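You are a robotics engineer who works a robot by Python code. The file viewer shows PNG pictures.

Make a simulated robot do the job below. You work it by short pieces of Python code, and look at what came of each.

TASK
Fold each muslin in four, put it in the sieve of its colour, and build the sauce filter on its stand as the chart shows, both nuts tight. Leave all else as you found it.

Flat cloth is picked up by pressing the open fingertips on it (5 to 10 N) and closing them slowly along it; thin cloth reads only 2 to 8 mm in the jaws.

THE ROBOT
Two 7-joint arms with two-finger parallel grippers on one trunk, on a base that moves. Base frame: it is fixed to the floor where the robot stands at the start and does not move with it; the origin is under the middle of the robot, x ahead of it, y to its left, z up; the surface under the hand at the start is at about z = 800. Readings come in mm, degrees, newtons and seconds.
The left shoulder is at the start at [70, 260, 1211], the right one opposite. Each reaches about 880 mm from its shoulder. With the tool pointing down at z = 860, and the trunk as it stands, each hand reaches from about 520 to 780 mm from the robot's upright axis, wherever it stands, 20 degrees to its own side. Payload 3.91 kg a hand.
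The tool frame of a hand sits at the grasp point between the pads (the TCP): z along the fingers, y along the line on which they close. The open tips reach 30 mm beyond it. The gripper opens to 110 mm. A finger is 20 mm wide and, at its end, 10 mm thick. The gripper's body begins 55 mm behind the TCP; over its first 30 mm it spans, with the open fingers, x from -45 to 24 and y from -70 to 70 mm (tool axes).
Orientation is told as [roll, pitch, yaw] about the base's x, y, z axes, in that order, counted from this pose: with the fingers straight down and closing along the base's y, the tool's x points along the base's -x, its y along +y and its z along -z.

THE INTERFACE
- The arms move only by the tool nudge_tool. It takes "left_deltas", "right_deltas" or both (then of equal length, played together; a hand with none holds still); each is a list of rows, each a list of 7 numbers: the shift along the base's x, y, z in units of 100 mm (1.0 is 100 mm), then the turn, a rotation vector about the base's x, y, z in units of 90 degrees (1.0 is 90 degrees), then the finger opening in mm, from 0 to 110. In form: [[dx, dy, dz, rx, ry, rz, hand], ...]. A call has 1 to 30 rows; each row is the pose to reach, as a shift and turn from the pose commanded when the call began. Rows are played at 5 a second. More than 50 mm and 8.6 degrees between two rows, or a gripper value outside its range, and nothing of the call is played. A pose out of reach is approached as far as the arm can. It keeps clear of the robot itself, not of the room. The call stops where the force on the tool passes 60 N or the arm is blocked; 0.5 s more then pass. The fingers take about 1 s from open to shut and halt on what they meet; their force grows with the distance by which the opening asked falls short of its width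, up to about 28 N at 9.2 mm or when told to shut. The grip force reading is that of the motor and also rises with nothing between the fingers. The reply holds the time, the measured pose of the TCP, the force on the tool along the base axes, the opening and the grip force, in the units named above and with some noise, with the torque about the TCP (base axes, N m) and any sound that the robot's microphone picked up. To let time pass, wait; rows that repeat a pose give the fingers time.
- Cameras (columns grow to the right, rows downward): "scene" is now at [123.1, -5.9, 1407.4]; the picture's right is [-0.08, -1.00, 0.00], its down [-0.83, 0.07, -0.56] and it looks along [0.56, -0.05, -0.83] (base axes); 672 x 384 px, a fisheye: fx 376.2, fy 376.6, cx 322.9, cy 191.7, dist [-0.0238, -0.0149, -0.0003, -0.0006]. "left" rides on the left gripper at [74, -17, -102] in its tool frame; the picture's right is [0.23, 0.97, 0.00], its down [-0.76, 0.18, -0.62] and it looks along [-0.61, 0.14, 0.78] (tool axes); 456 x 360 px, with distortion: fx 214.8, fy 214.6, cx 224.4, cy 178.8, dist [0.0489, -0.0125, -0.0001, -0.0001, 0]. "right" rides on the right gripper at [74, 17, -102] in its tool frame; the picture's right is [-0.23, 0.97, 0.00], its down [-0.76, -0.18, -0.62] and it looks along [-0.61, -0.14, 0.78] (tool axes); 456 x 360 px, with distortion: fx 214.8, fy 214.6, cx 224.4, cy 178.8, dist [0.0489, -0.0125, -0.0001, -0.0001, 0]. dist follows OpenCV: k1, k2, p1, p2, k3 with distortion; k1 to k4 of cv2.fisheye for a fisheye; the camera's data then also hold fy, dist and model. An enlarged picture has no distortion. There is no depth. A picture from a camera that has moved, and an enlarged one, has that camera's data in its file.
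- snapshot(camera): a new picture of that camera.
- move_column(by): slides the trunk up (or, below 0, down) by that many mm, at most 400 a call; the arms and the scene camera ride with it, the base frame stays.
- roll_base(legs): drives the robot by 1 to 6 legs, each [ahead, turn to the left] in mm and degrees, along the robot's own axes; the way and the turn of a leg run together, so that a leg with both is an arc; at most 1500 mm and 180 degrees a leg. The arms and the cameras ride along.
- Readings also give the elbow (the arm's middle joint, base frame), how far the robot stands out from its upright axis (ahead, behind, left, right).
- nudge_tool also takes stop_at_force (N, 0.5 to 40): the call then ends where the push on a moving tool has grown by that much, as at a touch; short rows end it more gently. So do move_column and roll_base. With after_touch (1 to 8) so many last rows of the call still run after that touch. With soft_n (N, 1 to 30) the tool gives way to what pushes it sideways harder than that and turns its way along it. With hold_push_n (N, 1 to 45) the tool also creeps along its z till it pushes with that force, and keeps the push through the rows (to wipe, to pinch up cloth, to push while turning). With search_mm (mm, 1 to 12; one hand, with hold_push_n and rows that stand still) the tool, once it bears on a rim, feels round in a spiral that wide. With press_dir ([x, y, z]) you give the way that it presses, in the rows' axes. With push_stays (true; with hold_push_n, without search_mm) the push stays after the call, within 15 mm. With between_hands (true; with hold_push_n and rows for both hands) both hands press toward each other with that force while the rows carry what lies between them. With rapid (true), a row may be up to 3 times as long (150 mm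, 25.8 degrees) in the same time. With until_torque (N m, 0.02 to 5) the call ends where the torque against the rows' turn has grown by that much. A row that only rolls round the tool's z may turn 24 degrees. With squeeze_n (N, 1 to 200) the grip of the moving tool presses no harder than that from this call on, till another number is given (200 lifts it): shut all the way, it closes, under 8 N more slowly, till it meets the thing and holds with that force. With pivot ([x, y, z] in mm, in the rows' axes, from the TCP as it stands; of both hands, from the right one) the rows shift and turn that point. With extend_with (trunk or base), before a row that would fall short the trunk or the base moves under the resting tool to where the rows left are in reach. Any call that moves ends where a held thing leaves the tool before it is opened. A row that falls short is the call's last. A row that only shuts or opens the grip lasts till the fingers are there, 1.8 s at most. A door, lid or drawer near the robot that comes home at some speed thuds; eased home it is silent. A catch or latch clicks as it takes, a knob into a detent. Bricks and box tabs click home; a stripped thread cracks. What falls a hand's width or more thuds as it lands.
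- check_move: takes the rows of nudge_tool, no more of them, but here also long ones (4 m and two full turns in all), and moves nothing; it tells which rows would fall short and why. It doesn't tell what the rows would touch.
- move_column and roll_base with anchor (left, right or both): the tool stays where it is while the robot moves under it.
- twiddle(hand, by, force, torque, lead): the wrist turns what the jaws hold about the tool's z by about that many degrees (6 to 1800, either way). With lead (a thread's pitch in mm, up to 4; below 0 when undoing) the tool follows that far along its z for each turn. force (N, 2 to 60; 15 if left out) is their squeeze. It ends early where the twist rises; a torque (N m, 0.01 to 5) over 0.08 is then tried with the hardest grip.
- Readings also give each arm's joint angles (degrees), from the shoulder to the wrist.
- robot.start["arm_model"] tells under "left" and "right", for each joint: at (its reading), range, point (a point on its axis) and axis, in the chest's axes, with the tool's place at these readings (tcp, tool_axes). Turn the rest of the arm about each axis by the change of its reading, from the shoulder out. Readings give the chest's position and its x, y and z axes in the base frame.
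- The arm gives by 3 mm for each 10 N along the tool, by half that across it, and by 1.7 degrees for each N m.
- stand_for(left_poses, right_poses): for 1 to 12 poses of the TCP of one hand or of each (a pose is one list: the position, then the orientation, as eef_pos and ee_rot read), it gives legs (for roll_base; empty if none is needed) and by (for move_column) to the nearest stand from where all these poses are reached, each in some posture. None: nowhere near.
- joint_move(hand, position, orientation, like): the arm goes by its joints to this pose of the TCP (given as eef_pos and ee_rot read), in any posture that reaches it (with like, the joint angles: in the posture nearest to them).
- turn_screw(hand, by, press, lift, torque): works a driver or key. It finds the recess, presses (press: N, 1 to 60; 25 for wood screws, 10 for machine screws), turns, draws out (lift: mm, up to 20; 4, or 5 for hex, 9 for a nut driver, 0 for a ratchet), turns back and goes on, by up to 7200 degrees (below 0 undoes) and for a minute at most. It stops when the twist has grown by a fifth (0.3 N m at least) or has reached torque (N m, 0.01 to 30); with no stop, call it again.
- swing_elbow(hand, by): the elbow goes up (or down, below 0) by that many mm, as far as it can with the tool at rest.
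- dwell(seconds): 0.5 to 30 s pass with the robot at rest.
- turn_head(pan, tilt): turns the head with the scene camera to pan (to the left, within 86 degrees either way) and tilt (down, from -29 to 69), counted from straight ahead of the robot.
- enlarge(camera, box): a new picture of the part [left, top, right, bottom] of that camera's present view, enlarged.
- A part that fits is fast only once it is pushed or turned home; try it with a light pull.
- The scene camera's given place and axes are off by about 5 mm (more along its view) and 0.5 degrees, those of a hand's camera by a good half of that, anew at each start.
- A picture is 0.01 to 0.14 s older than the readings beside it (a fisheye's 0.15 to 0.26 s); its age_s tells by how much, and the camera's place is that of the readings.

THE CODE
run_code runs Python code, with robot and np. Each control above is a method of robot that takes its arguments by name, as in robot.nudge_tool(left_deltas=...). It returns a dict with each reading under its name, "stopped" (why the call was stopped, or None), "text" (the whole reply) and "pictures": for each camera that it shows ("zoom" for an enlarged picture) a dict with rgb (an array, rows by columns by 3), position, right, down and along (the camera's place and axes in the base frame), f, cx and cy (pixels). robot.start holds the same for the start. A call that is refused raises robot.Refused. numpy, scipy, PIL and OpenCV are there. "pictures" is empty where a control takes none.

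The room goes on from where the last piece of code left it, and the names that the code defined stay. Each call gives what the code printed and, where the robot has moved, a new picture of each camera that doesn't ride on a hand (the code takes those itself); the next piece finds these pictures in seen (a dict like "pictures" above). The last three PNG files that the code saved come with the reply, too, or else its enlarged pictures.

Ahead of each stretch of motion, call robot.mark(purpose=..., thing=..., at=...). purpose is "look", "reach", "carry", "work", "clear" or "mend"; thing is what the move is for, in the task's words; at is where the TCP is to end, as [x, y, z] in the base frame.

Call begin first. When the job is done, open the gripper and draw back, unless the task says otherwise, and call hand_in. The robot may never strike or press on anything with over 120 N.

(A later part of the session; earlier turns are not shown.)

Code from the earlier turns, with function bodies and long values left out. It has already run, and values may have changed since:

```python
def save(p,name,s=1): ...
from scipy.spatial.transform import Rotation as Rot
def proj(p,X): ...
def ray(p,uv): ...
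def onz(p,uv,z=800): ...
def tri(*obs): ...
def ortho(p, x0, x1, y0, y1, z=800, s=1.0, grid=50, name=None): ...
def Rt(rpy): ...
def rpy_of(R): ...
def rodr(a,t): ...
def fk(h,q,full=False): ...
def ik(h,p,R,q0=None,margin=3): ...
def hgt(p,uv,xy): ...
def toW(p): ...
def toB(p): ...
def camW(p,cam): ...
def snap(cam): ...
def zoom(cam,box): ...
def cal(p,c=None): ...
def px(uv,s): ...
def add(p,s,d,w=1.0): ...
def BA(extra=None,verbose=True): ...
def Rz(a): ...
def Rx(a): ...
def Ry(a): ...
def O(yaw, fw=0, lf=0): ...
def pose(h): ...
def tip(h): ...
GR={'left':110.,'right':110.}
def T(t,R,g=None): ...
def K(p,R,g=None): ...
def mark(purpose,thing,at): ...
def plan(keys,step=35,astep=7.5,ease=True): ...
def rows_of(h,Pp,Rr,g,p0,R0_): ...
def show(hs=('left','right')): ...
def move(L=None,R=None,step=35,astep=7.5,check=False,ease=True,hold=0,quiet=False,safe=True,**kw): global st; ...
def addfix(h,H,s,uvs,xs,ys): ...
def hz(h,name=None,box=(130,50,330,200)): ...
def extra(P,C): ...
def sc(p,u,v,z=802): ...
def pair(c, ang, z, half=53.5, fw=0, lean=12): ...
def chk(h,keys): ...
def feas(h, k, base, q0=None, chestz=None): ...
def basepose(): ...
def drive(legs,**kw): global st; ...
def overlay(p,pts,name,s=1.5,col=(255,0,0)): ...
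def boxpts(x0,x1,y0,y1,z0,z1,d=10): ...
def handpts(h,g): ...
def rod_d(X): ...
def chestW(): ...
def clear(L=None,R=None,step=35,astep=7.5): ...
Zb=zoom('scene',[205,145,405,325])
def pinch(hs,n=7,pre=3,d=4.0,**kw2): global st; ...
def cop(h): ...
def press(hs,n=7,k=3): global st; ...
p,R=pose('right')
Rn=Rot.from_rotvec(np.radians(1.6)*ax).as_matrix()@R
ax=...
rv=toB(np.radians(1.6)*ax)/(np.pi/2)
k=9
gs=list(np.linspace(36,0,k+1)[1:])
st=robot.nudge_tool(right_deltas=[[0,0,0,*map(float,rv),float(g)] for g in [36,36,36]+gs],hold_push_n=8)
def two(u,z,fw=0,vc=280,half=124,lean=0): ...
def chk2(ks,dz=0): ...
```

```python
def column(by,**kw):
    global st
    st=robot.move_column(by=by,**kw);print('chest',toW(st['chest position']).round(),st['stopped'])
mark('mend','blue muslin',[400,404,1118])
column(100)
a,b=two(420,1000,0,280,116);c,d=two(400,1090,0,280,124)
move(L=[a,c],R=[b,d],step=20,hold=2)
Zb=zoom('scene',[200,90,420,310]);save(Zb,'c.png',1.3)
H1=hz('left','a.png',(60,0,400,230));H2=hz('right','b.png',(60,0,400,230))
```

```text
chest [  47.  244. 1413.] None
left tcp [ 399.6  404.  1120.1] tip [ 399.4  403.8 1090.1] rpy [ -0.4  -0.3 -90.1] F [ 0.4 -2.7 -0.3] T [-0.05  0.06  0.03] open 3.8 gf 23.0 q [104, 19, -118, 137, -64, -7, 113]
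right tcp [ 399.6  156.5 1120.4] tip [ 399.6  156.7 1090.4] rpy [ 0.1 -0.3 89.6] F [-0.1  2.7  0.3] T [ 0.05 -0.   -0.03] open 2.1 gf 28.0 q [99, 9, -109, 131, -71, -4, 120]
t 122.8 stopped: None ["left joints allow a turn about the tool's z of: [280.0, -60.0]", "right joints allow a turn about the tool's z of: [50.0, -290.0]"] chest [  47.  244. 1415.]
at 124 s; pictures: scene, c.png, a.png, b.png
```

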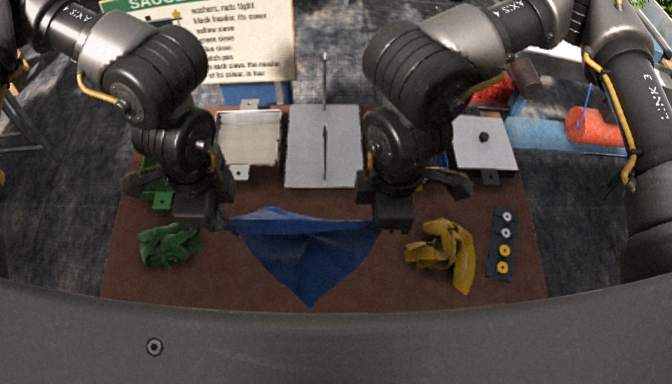

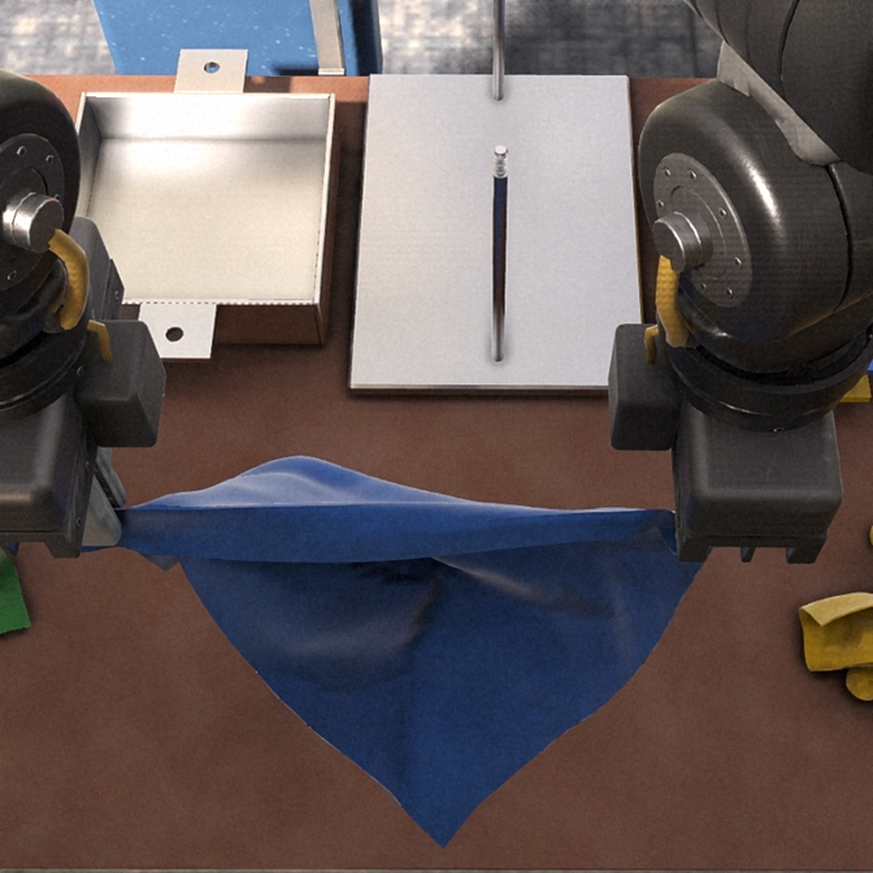

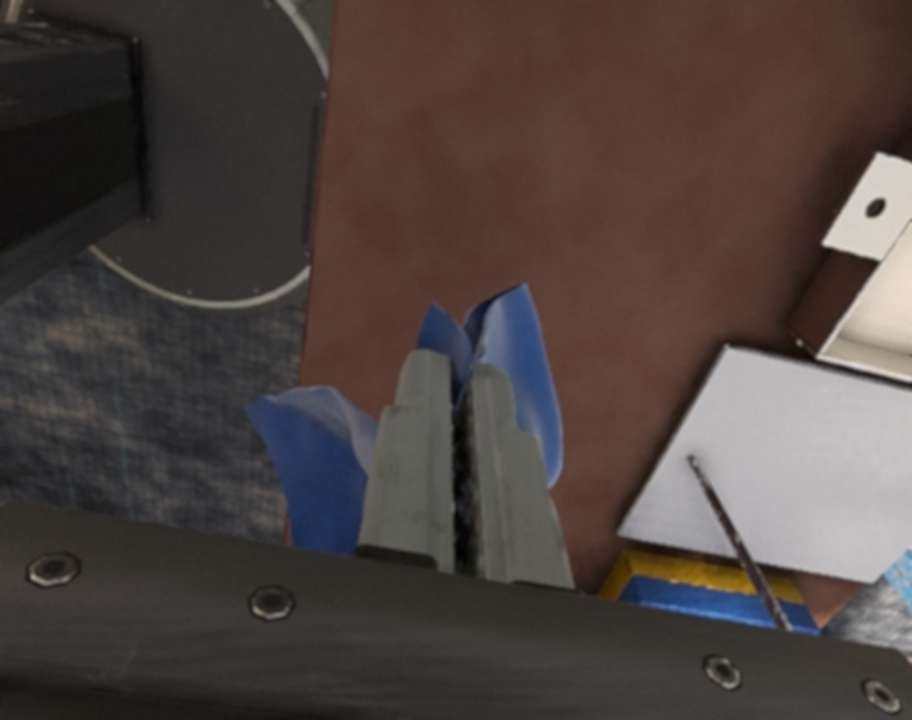

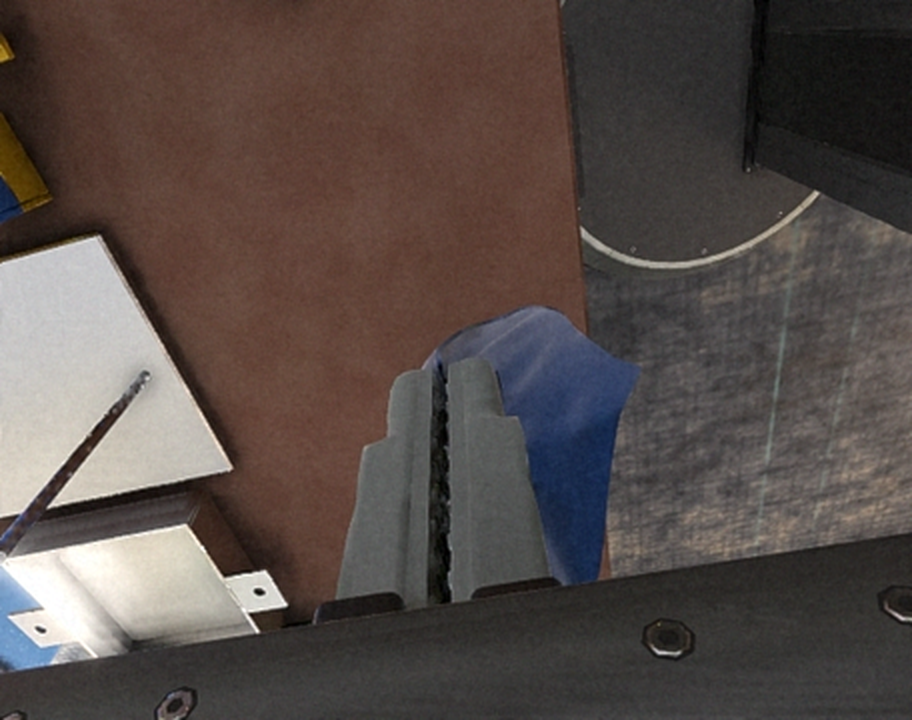

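```python
kL=[T([430,380,1010],O(-90,0,-25)),T([460,310,945],O(-90,0,-52)),T([470,245,925],O(-90,0,-65))]
kR=[T([430,175,1130],O(90,0,10)),T([460,200,1155],O(90,0,20)),T([470,215,1165],O(90,0,25))]
out,N=plan({'left':kL,'right':kR},18,6)
print([round(float(np.linalg.norm((out['left'][0][i]+30*out['left'][1][i].as_matrix()[:,2])-(out['right'][0][i]+30*out['right'][1][i].as_matrix()[:,2])))) for i in range(N)])
clear(L=kL,R=kR);move(L=kL,R=kR,step=18,astep=6,check=True)
```

```text
[245, 241, 238, 237, 237, 238, 238, 237, 237, 237, 237, 237, 239, 240, 241, 242]
left rod-hand 129 (row 9) rod-arm 263 (row 9) zmin 883 ikerr 0.0 [  54.   31. -110.   89.   -1.   16.   46.]
right rod-hand 217 (row 9) rod-arm 378 (row 0) zmin 1097 ikerr 0.0 [ 99.  24. -98. 123. -57.   0. 100.]
16 rows: every row is in reach
at 124 s; pictures: scene
```

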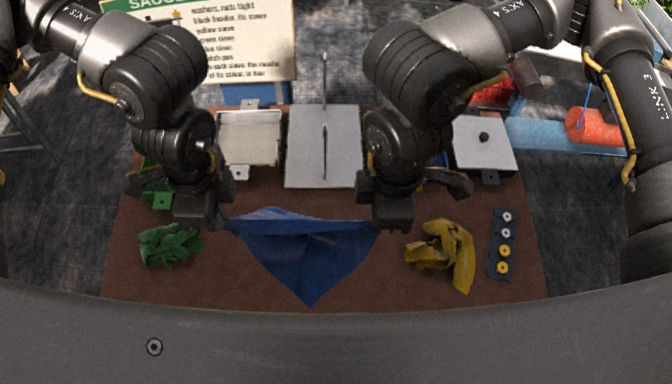

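```python
mark('mend','blue muslin',[470,272,938])
move(L=kL,R=kR,step=18,astep=6,quiet=True)
move(L=[K(*pose('left'),55)],hold=3)
Zb=zoom('scene',[220,90,420,290]);save(Zb,'c.png',1.3)
H1=hz('left','a.png',(60,0,400,230));H2=hz('right','b.png',(60,0,400,230))
```

```text
left tcp [471.7 271.7 942.4] tip [471.9 244.3 930.2] rpy [  0.8 -66.  -90.4] F [0.2 0.1 0.4] T [ 0.04  0.03 -0.01] open 54.6 gf 0.1 q [54, 32, -108, 90, -2, 16, 45]
t 129.8 stopped: None ["left joints allow a turn about the tool's z of: [230.0, -140.0]"] chest [  47.  244. 1412.]
at 131 s; pictures: scene, c.png, a.png, b.png
```

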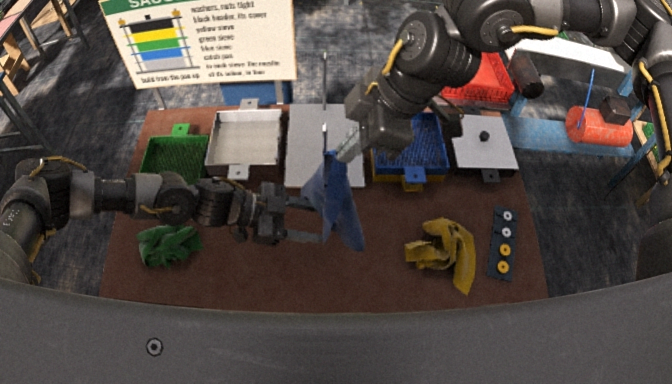

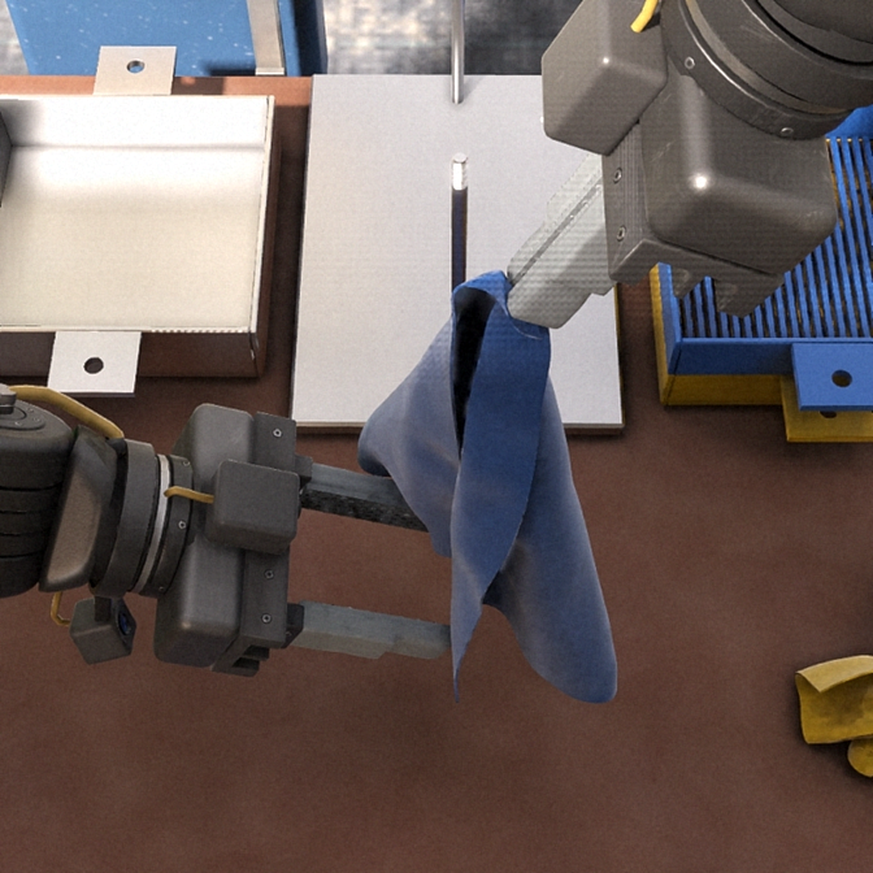

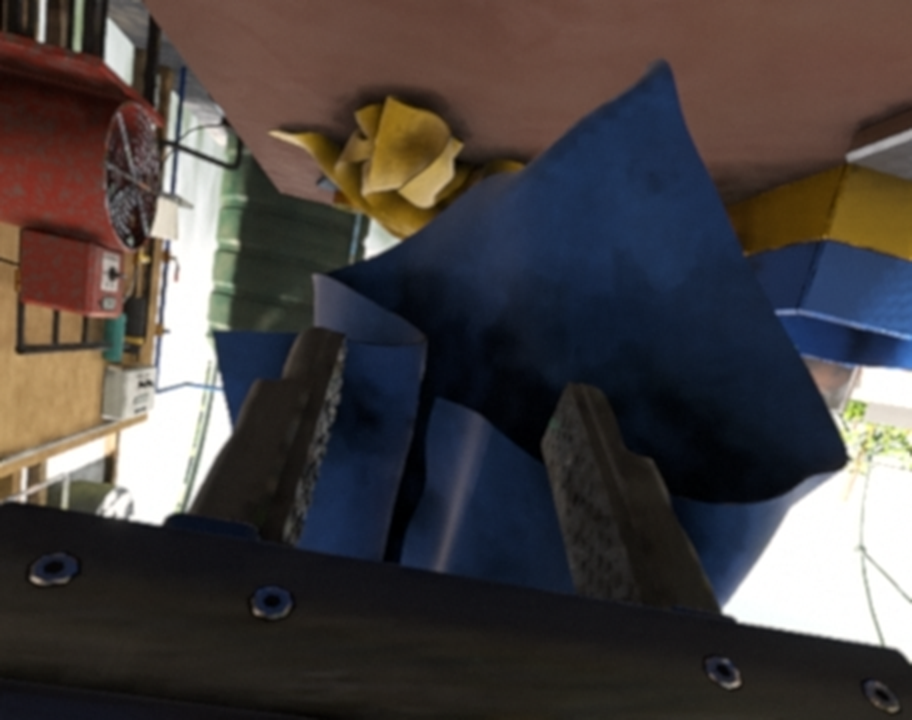

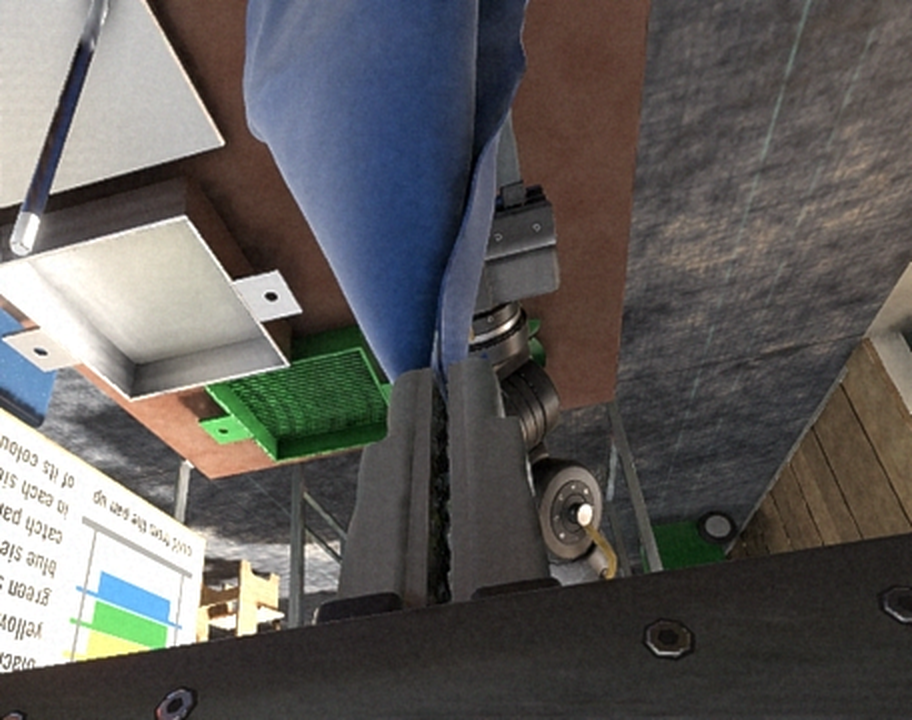

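```python
cZ=cal(Zb);cH=cal(H1)
print('A1',tri((cZ,px((457,702),1.3)),(cH,px((215,333),2))))
print('B2',tri((cZ,px((446,557),1.3)),(cH,px((435,398),2))))
print('far fold',tri((cZ,px((360,450),1.3)),(cH,px((845,462),2))))
print('right fold',tri((cZ,px((605,700),1.3)),(cH,px((314,273),2))))
def epi(pa,uva,pb,zs): return [(z,(proj(cal(pb),onz(cal(pa),uva,z))[0]).round()) for z in zs]
o,d=ray(cH,px((425,345),2));print([((o+d*t).round(),((proj(cZ,o+d*t)[0]+.5)*1.3).round()) for t in (130,145,160,175)])
save(zoom('scene',[100,0,300,100]),'a.png',1.3);show(['right'])
```

```text
A1 (array([411.3, 238.5, 929.2]), [0.2, 0.2])
B2 (array([474.4, 242.9, 936.7]), [6.5, 6.5])
far fold (array([547.7, 288.1, 925.2]), [0.9, 0.9])
right fold (array([423.2, 167.9, 905.3]), [1.3, 1.3])
[(array([461., 268., 921.]), array([396., 610.])), (array([463., 253., 921.]), array([427., 608.])), (array([464., 238., 921.]), array([458., 606.])), (array([465., 223., 921.]), array([489., 603.]))]
right tcp [ 469.6  201.7 1192. ] tip [ 469.6  214.4 1164.8] rpy [ -0.1 -25.   90. ] F [-0.4  0.4  0.3] T [-0.09 -0.03 -0.03] open 2.1 gf 28.1 q [100, 24, -99, 124, -57, 0, 100]
t 129.8 stopped: None ["left joints allow a turn about the tool's z of: [230.0, -140.0]"] chest [  47.  244. 1412.]
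at 133 s; pictures: a.png
```

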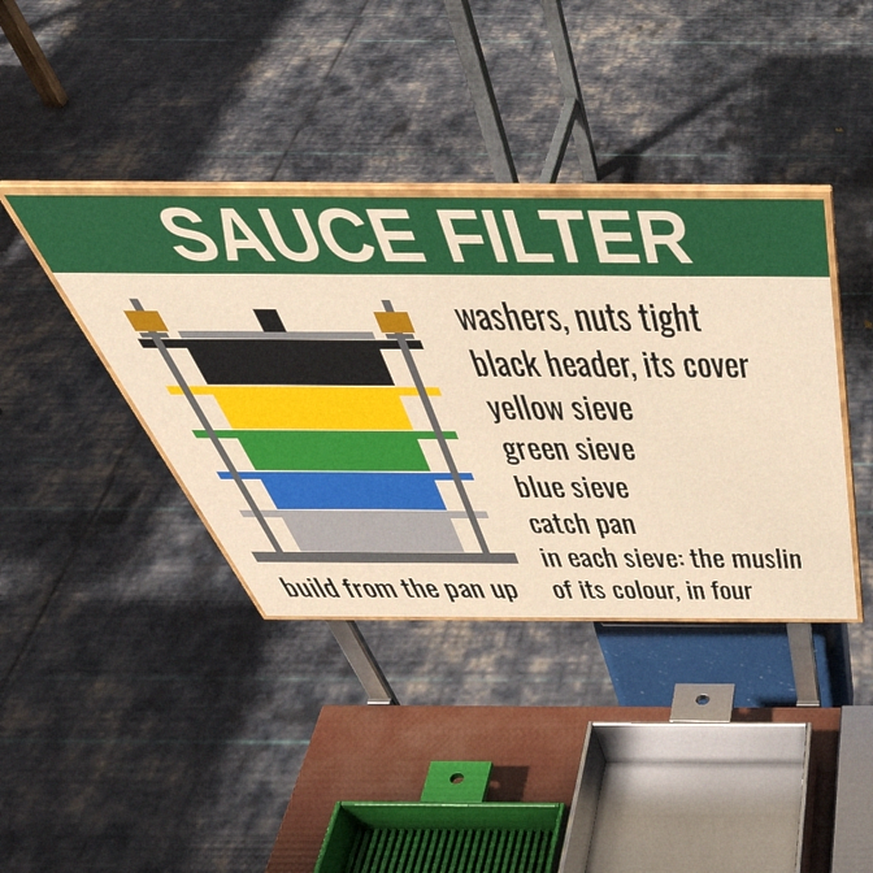

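```python
OG=Rz(68)@O(-90,0,-65);zt=OG[:,2];tgt=np.array([435,238,935.])
kL=[T([445,285,940],Rz(10)@O(-90,0,-65),45),T([395,285,952],Rz(45)@O(-90,0,-65),40),T(tgt-45*zt,OG,40)]
print(zt,tgt-45*zt)
move(L=kL+[T(tgt,OG)],check=True)
mark('mend','blue muslin',tgt-30*zt)
move(L=kL,step=20)
Zb=zoom('scene',[260,170,380,290]);save(Zb,'c.png',1.3)
H1=hz('left','a.png',(100,40,360,220))
```

```text
[ 0.84031395 -0.33950887 -0.42261826] [397.18587237 253.27789927 954.01782178]
12 rows: every row is in reach
left tcp [369.8 264.2 962. ] tip [394.7 254.  948.8] rpy [ -1.1 -63.9 -21.1] F [0.2 0.1 0.2] T [0.02 0.04 0.  ] open 39.5 gf 0.0 q [4, 18, -91, 114, 71, -32, -5]
t 135.4 stopped: None ["left joints allow a turn about the tool's z of: [170.0, -180.0]"] chest [  47.  244. 1412.]
at 136 s; pictures: scene, c.png, a.png
```

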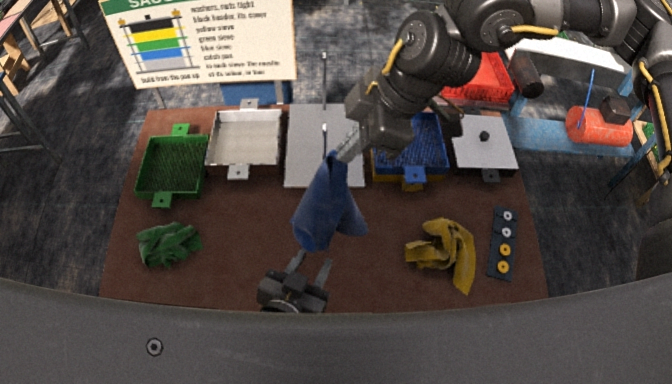

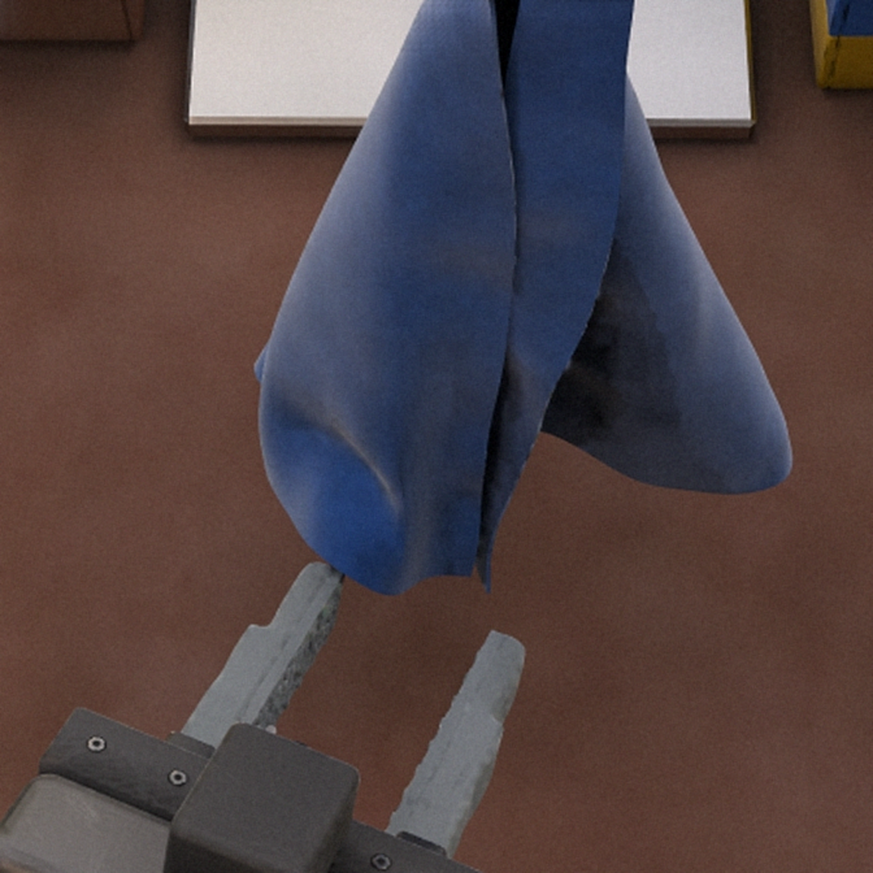

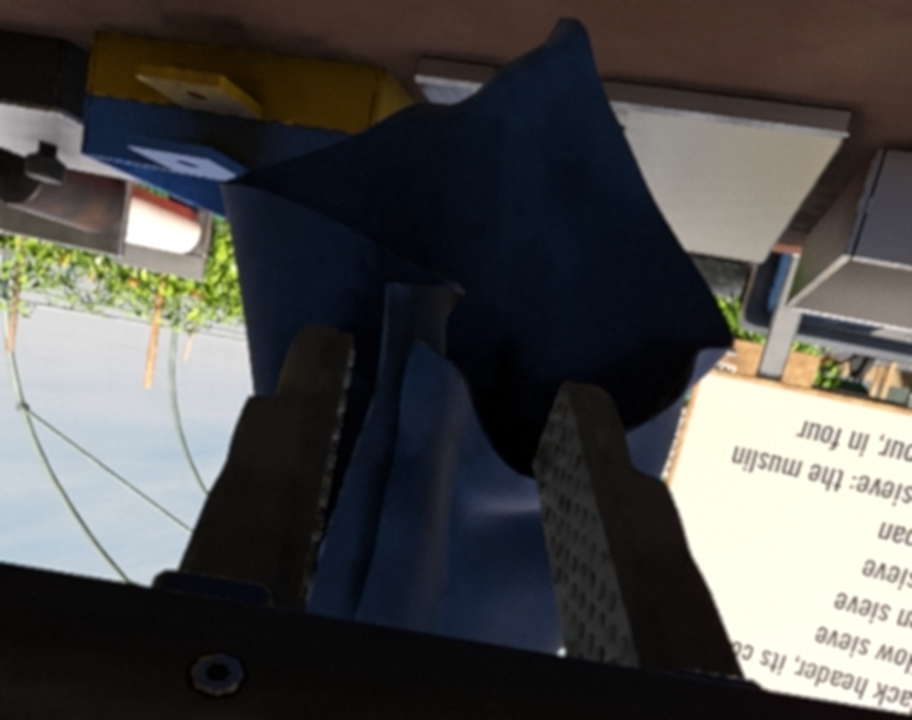

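```python
def bright(p,g=0.6):
    return (255*(p['rgb']/255.)**g).astype(np.uint8)
Zb=zoom('scene',[295,215,355,275]);save(bright(Zb,.8),'c.png',1.3)
H1=hz('left',None,(170,85,290,180));save(bright(H1,.5),'a.png',2)
```

```text
at 138 s; pictures: c.png, a.png
```

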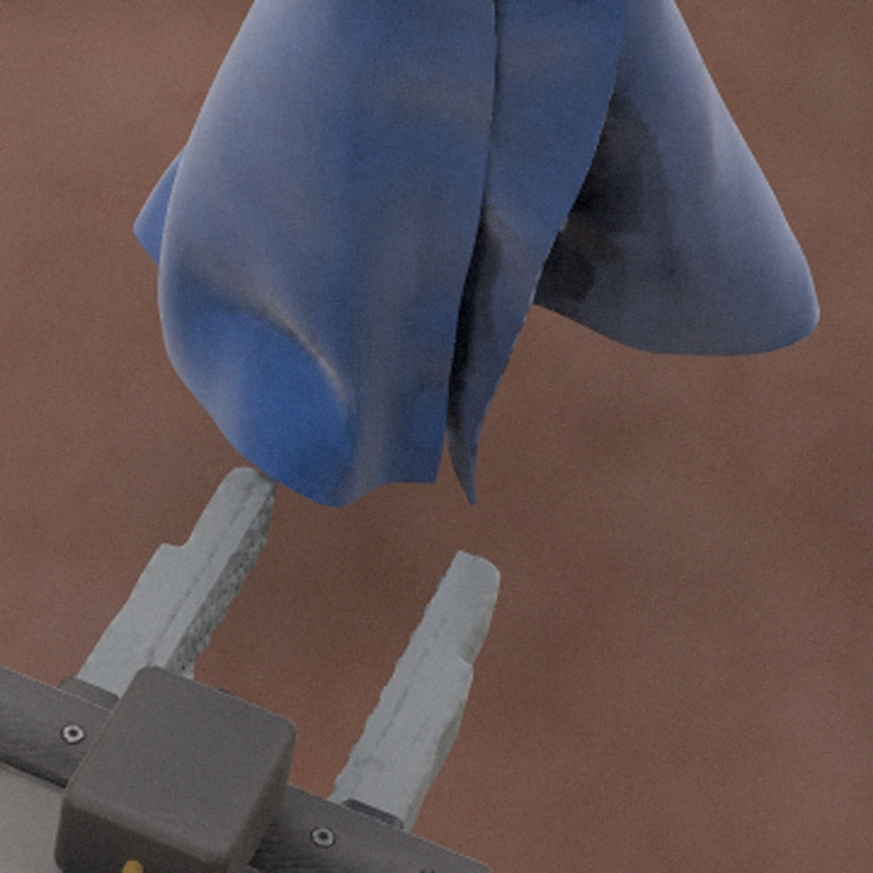

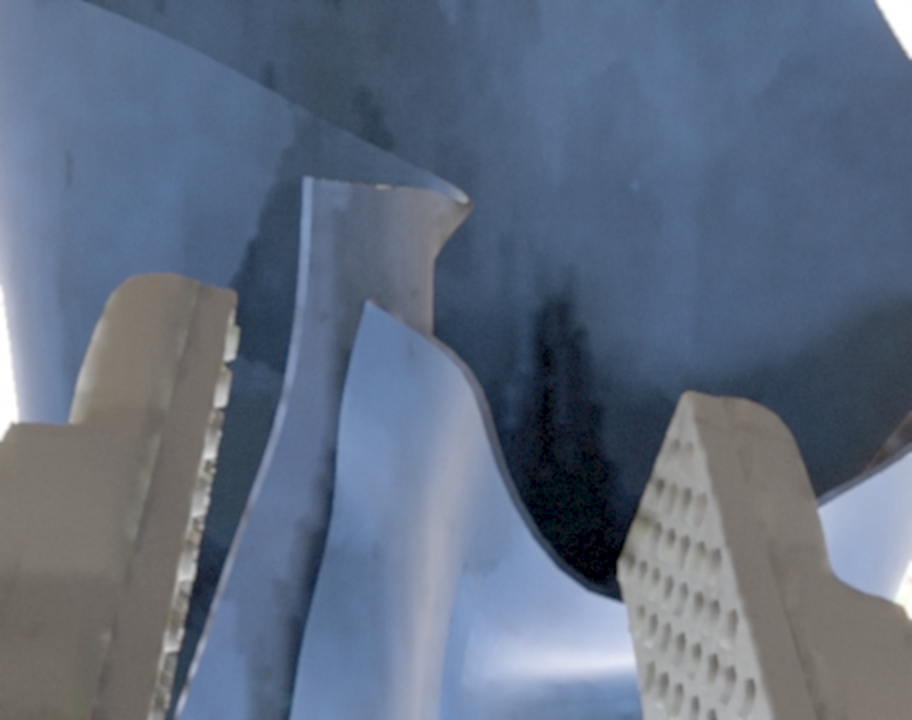

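```python
cZ=cal(Zb);cH=cal(H1)
print('A1',tri((cZ,px((474,505),1.3)),(cH,px((306,178),2))))
print('B2',tri((cZ,px((435,482),1.3)),(cH,px((369,301),2))))
print('B2 b',tri((cZ,px((340,505),1.3)),(cH,px((480,400),2))))
print('fingertip',tri((cZ,px((461,551),1.3)),(cH,px((248,440),2))),tip('left'))
```

```text
A1 (array([412.4, 229.6, 928. ]), [0.4, 0.4])
B2 (array([413.5, 238.4, 938.8]), [0.7, 0.7])
B2 b (array([404.8, 256.8, 946.2]), [1.3, 1.3])
fingertip (array([393. , 234.6, 954.2]), [2.3, 2.3]) [394.70306845 253.97034825 948.80425717]
at 138 s; pictures: none, as the robot has not moved
```

```python
tgt=np.array([431,215,924.])
mark('mend','blue muslin',tgt-30*zt)
move(L=[T(tgt-40*zt,OG,26),T(tgt,OG,26)],step=10,quiet=True)
Zb=zoom('scene',[295,215,365,285]);save(bright(Zb,.8),'c.png',1.3)
H1=hz('left',None,(170,85,290,180));save(bright(H1,.5),'a.png',2);show(['left'])
```

```text
left tcp [406.5 225.4 937. ] tip [431.7 215.1 924.3] rpy [ -0.1 -65.  -22.1] F [ 0.2  0.5 -0.3] T [-0.05 -0.01 -0.05] open 27.3 gf 0.0 q [6, 12, -86, 102, 63, -31, 3]
t 139.8 stopped: None ["left joints allow a turn about the tool's z of: [180.0, -190.0]"] chest [  47.  244. 1412.]
at 141 s; pictures: scene, c.png, a.png
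```

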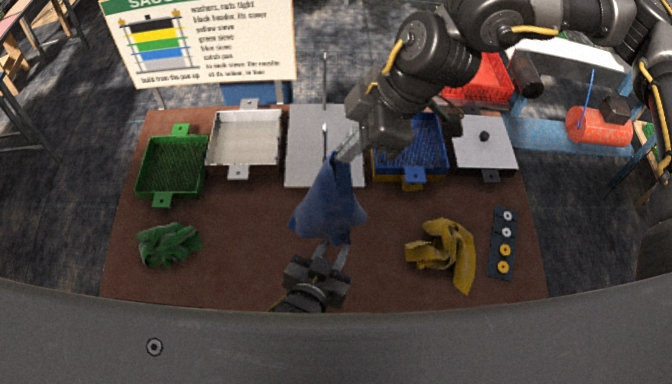

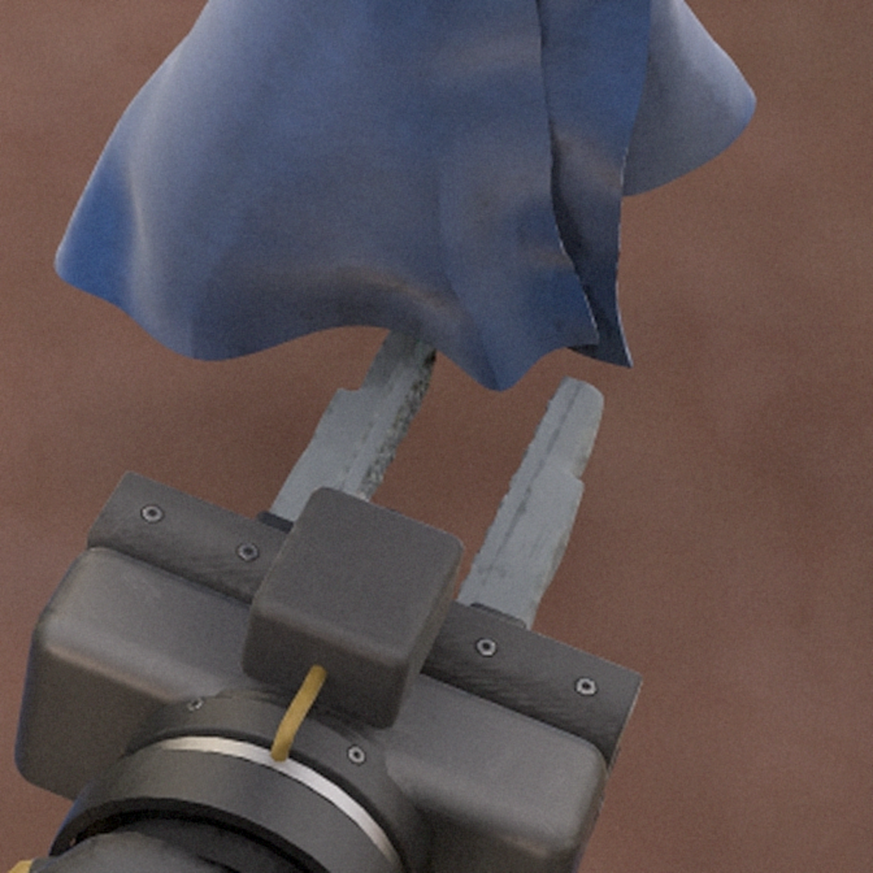

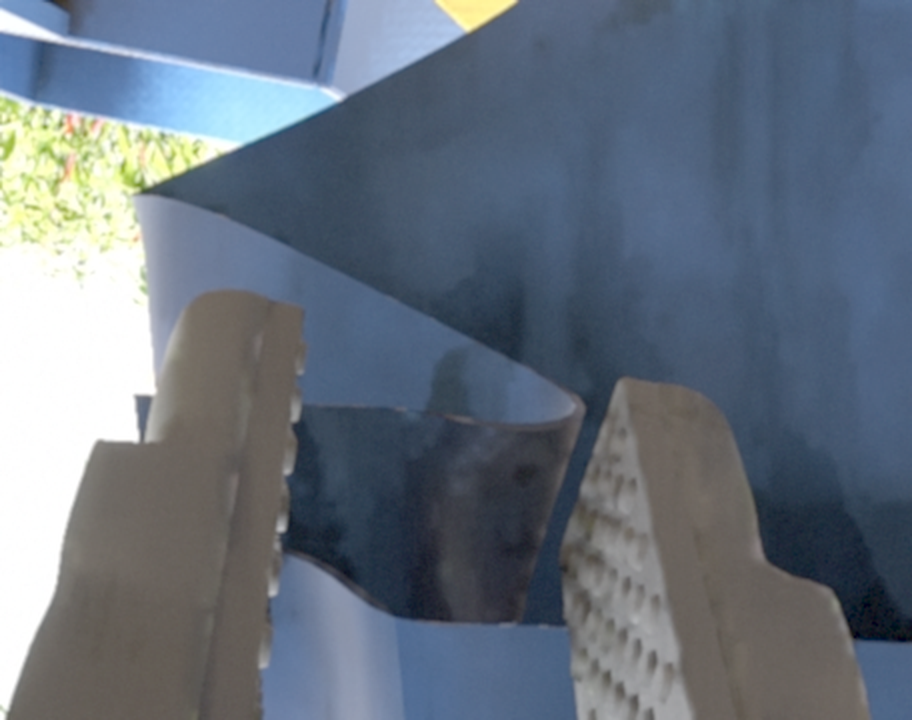

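```python
Zb=zoom('scene',[310,215,365,270]);save(bright(Zb,.8),'c.png',1.3)
H1=hz('left',None,(150,85,290,195));save(bright(H1,.5),'a.png',2)
H2=snap('right');save(bright(H2,.8),'b.png',2)
```

```text
at 142 s; pictures: c.png, a.png, b.png
```

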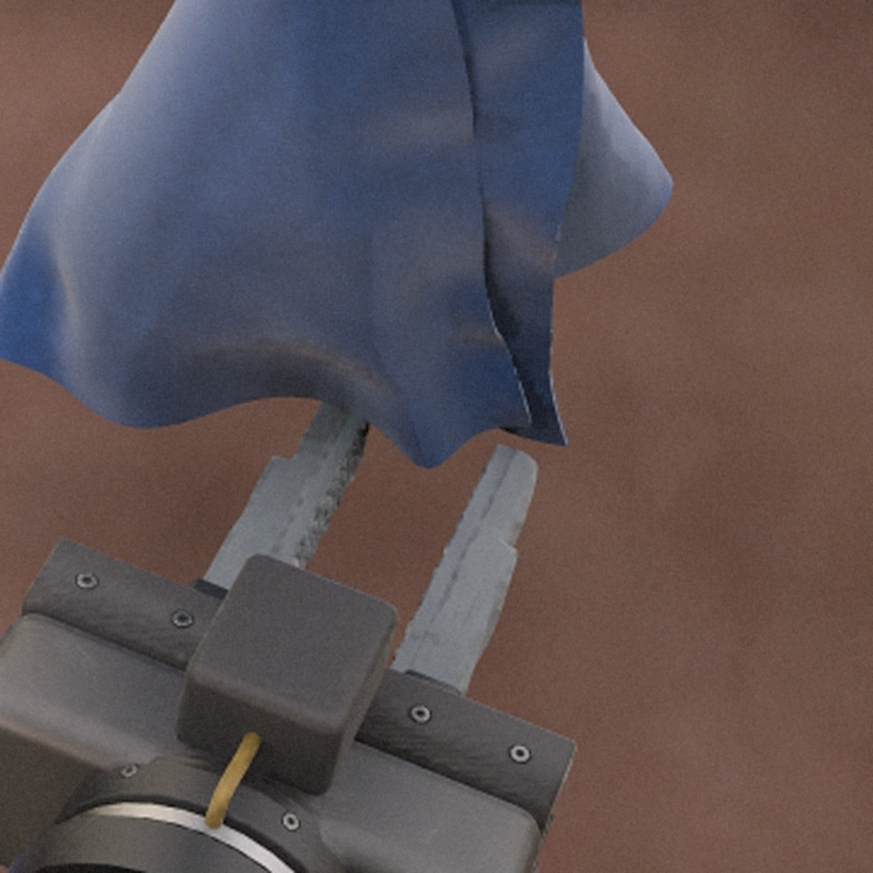

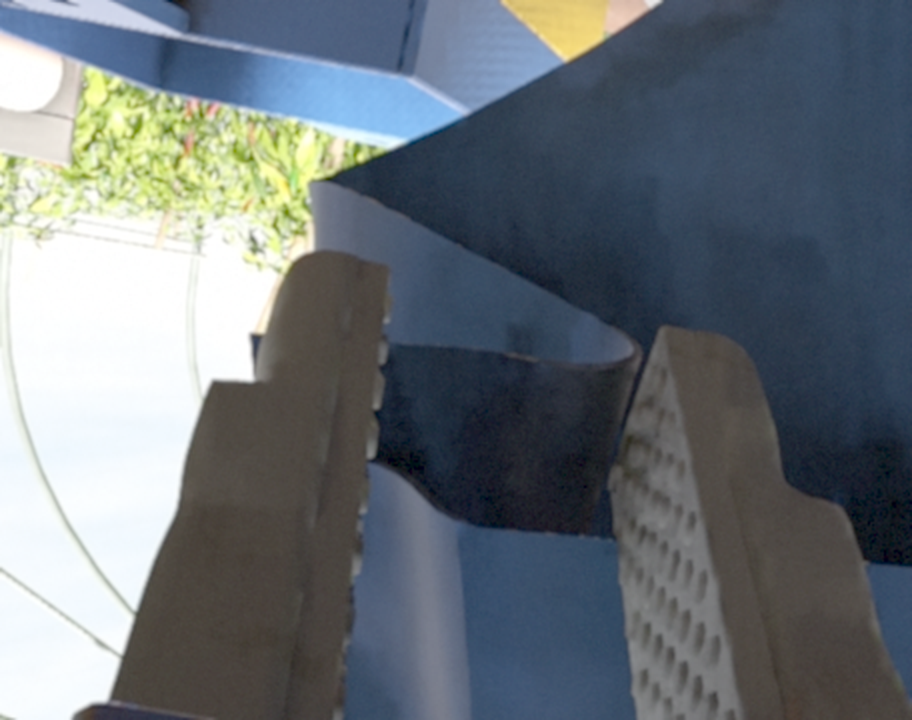

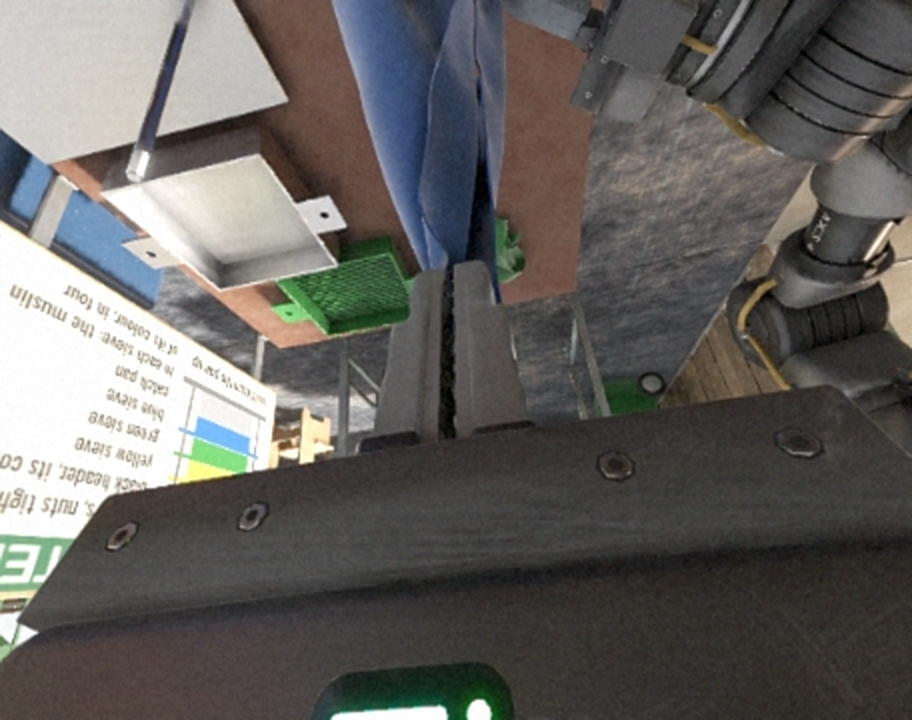

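```python
print('A1',tri((cal(Zb),px((567,445),1.3)),(cal(H1),px((251,335),2))))
OG=Rz(68)@O(-90,0,-88);zt=OG[:,2]
kL=[T([410,224,922],Rz(68)@O(-90,0,-76),34),T([385,236,922],OG,34)]
move(L=kL+[T([435,215,922],OG)],check=True)
mark('mend','blue muslin',[360,247,923])
move(L=kL,step=12,hold=3)
Zb=zoom('scene',[295,215,360,280]);save(bright(Zb,.8),'c.png',1.3)
H1=hz('left',None,(150,85,290,195));save(bright(H1,.5),'a.png',2)
```

```text
A1 (array([431.9, 184.3, 927.9]), [0.4, 0.4])
6 rows: every row is in reach
left tcp [356.9 246.7 922.5] tip [384.8 235.6 921.5] rpy [  7.  -88.  -28.7] F [ 0.1 -0.2 -0.2] T [-0.01 -0.03  0.03] open 34.2 gf 0.1 q [-2, 13, -89, 86, 68, 6, 15]
t 143.6 stopped: None ["left joints allow a turn about the tool's z of: [190.0, -190.0]"] chest [  47.  244. 1412.]
at 144 s; pictures: scene, c.png, a.png
```

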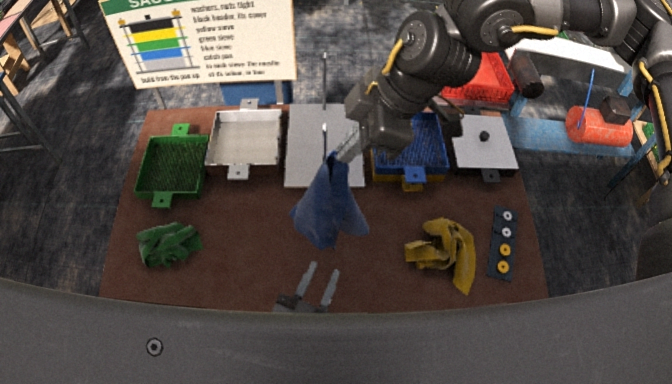

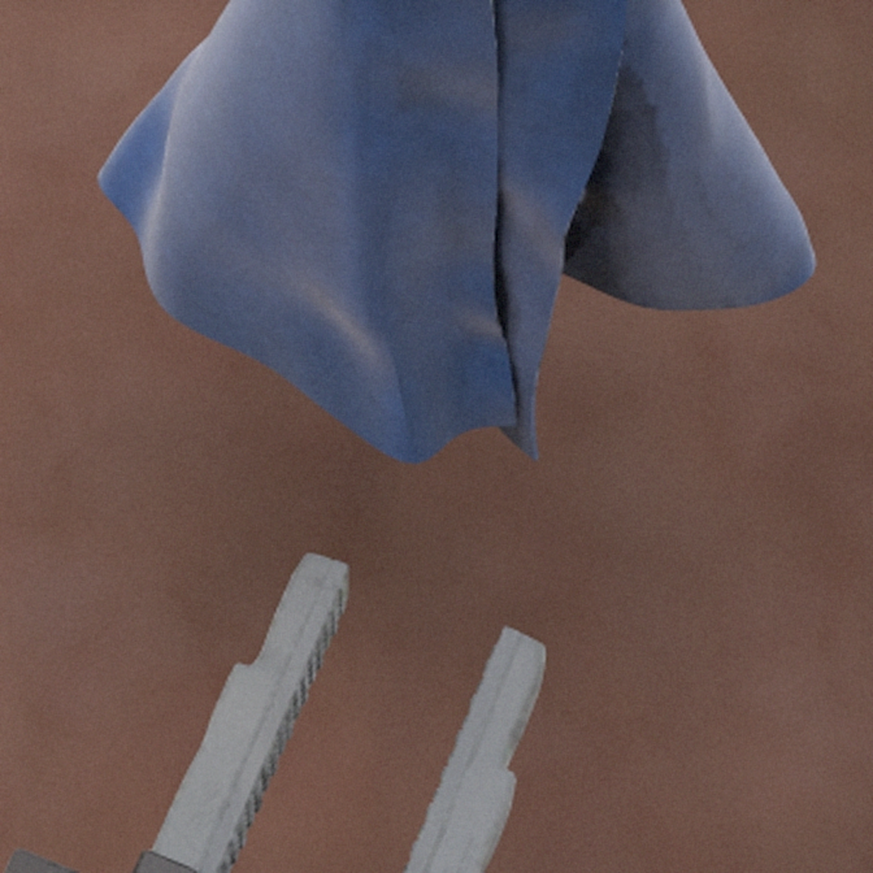

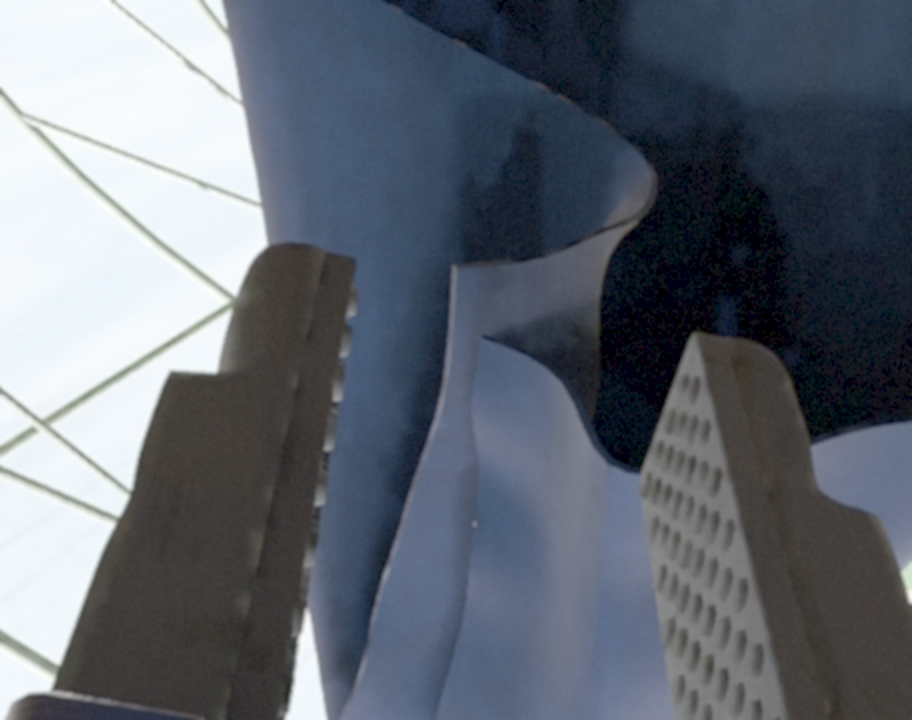

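```python
cZ=cal(Zb);cH=cal(H1)
print('A1',tri((cZ,px((538,461),1.3)),(cH,px((453,265),2))))
print('B2',tri((cZ,px((517,425),1.3)),(cH,px((480,337),2))))
print('B2b',tri((cZ,px((412,463),1.3)),(cH,px((605,455),2))))
p,R=pose('left')
X,e=tri((cZ,px((347,564),1.3)),(cH,px((641,485),2)));print('finger top corner',X,e,(X-p)@R)
o,d=ray(cH,px((520,260),2));print([(o+d*t).round() for t in (175,185,195)])
o,d=ray(cH,px((640,215),2));print([(o+d*t).round() for t in (195,205,215)])
Zb2=zoom('scene',[295,215,360,280]);print(np.abs(Zb2['rgb'].astype(int)-Zb['rgb']).mean())
```

```text
A1 (array([418.2, 213.6, 928.2]), [3.3, 3.3])
B2 (array([422.3, 218.5, 938.5]), [3.3, 3.3])
B2b (array([411.6, 241.7, 942.4]), [3.6, 3.6])
finger top corner [391.7 252.7 933.3] [0.7, 0.7] [-11.7575429   18.48032157  29.70553149]
[array([406., 229., 919.]), array([415., 227., 923.]), array([424., 224., 926.])]
[array([431., 237., 917.]), array([440., 235., 921.]), array([449., 234., 924.])]
5.381680189436886
at 144 s; pictures: 260_zoom.png
```

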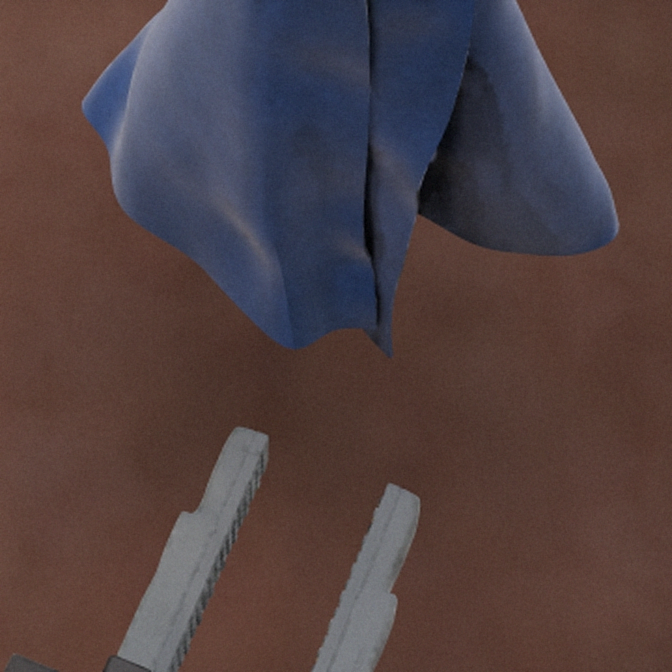

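```python
mark('mend','blue muslin',[445,188,1192])
move(R=[T([452,192,1165],Rz(-45)@O(90,0,25))],step=8,astep=4,hold=8)
r=robot.dwell(seconds=1.5)
Zb=zoom('scene',[295,215,360,280]);save(bright(Zb,.8),'c.png',1.3)
H1=hz('left',None,(150,85,290,195));save(bright(H1,.5),'a.png',2)
```

```text
right tcp [ 443.3  183.2 1192.3] tip [ 452.2  192.2 1165.1] rpy [ -0.  -25.   45.3] F [0.2 0.7 0.5] T [-0.12  0.06  0.02] open 2.1 gf 27.8 q [106, 16, -103, 140, -67, -21, 167]
t 148.6 stopped: None ["right joints allow a turn about the tool's z of: [0.0, -340.0]"] chest [  47.  244. 1411.]
at 150 s; pictures: scene, c.png, a.png
```

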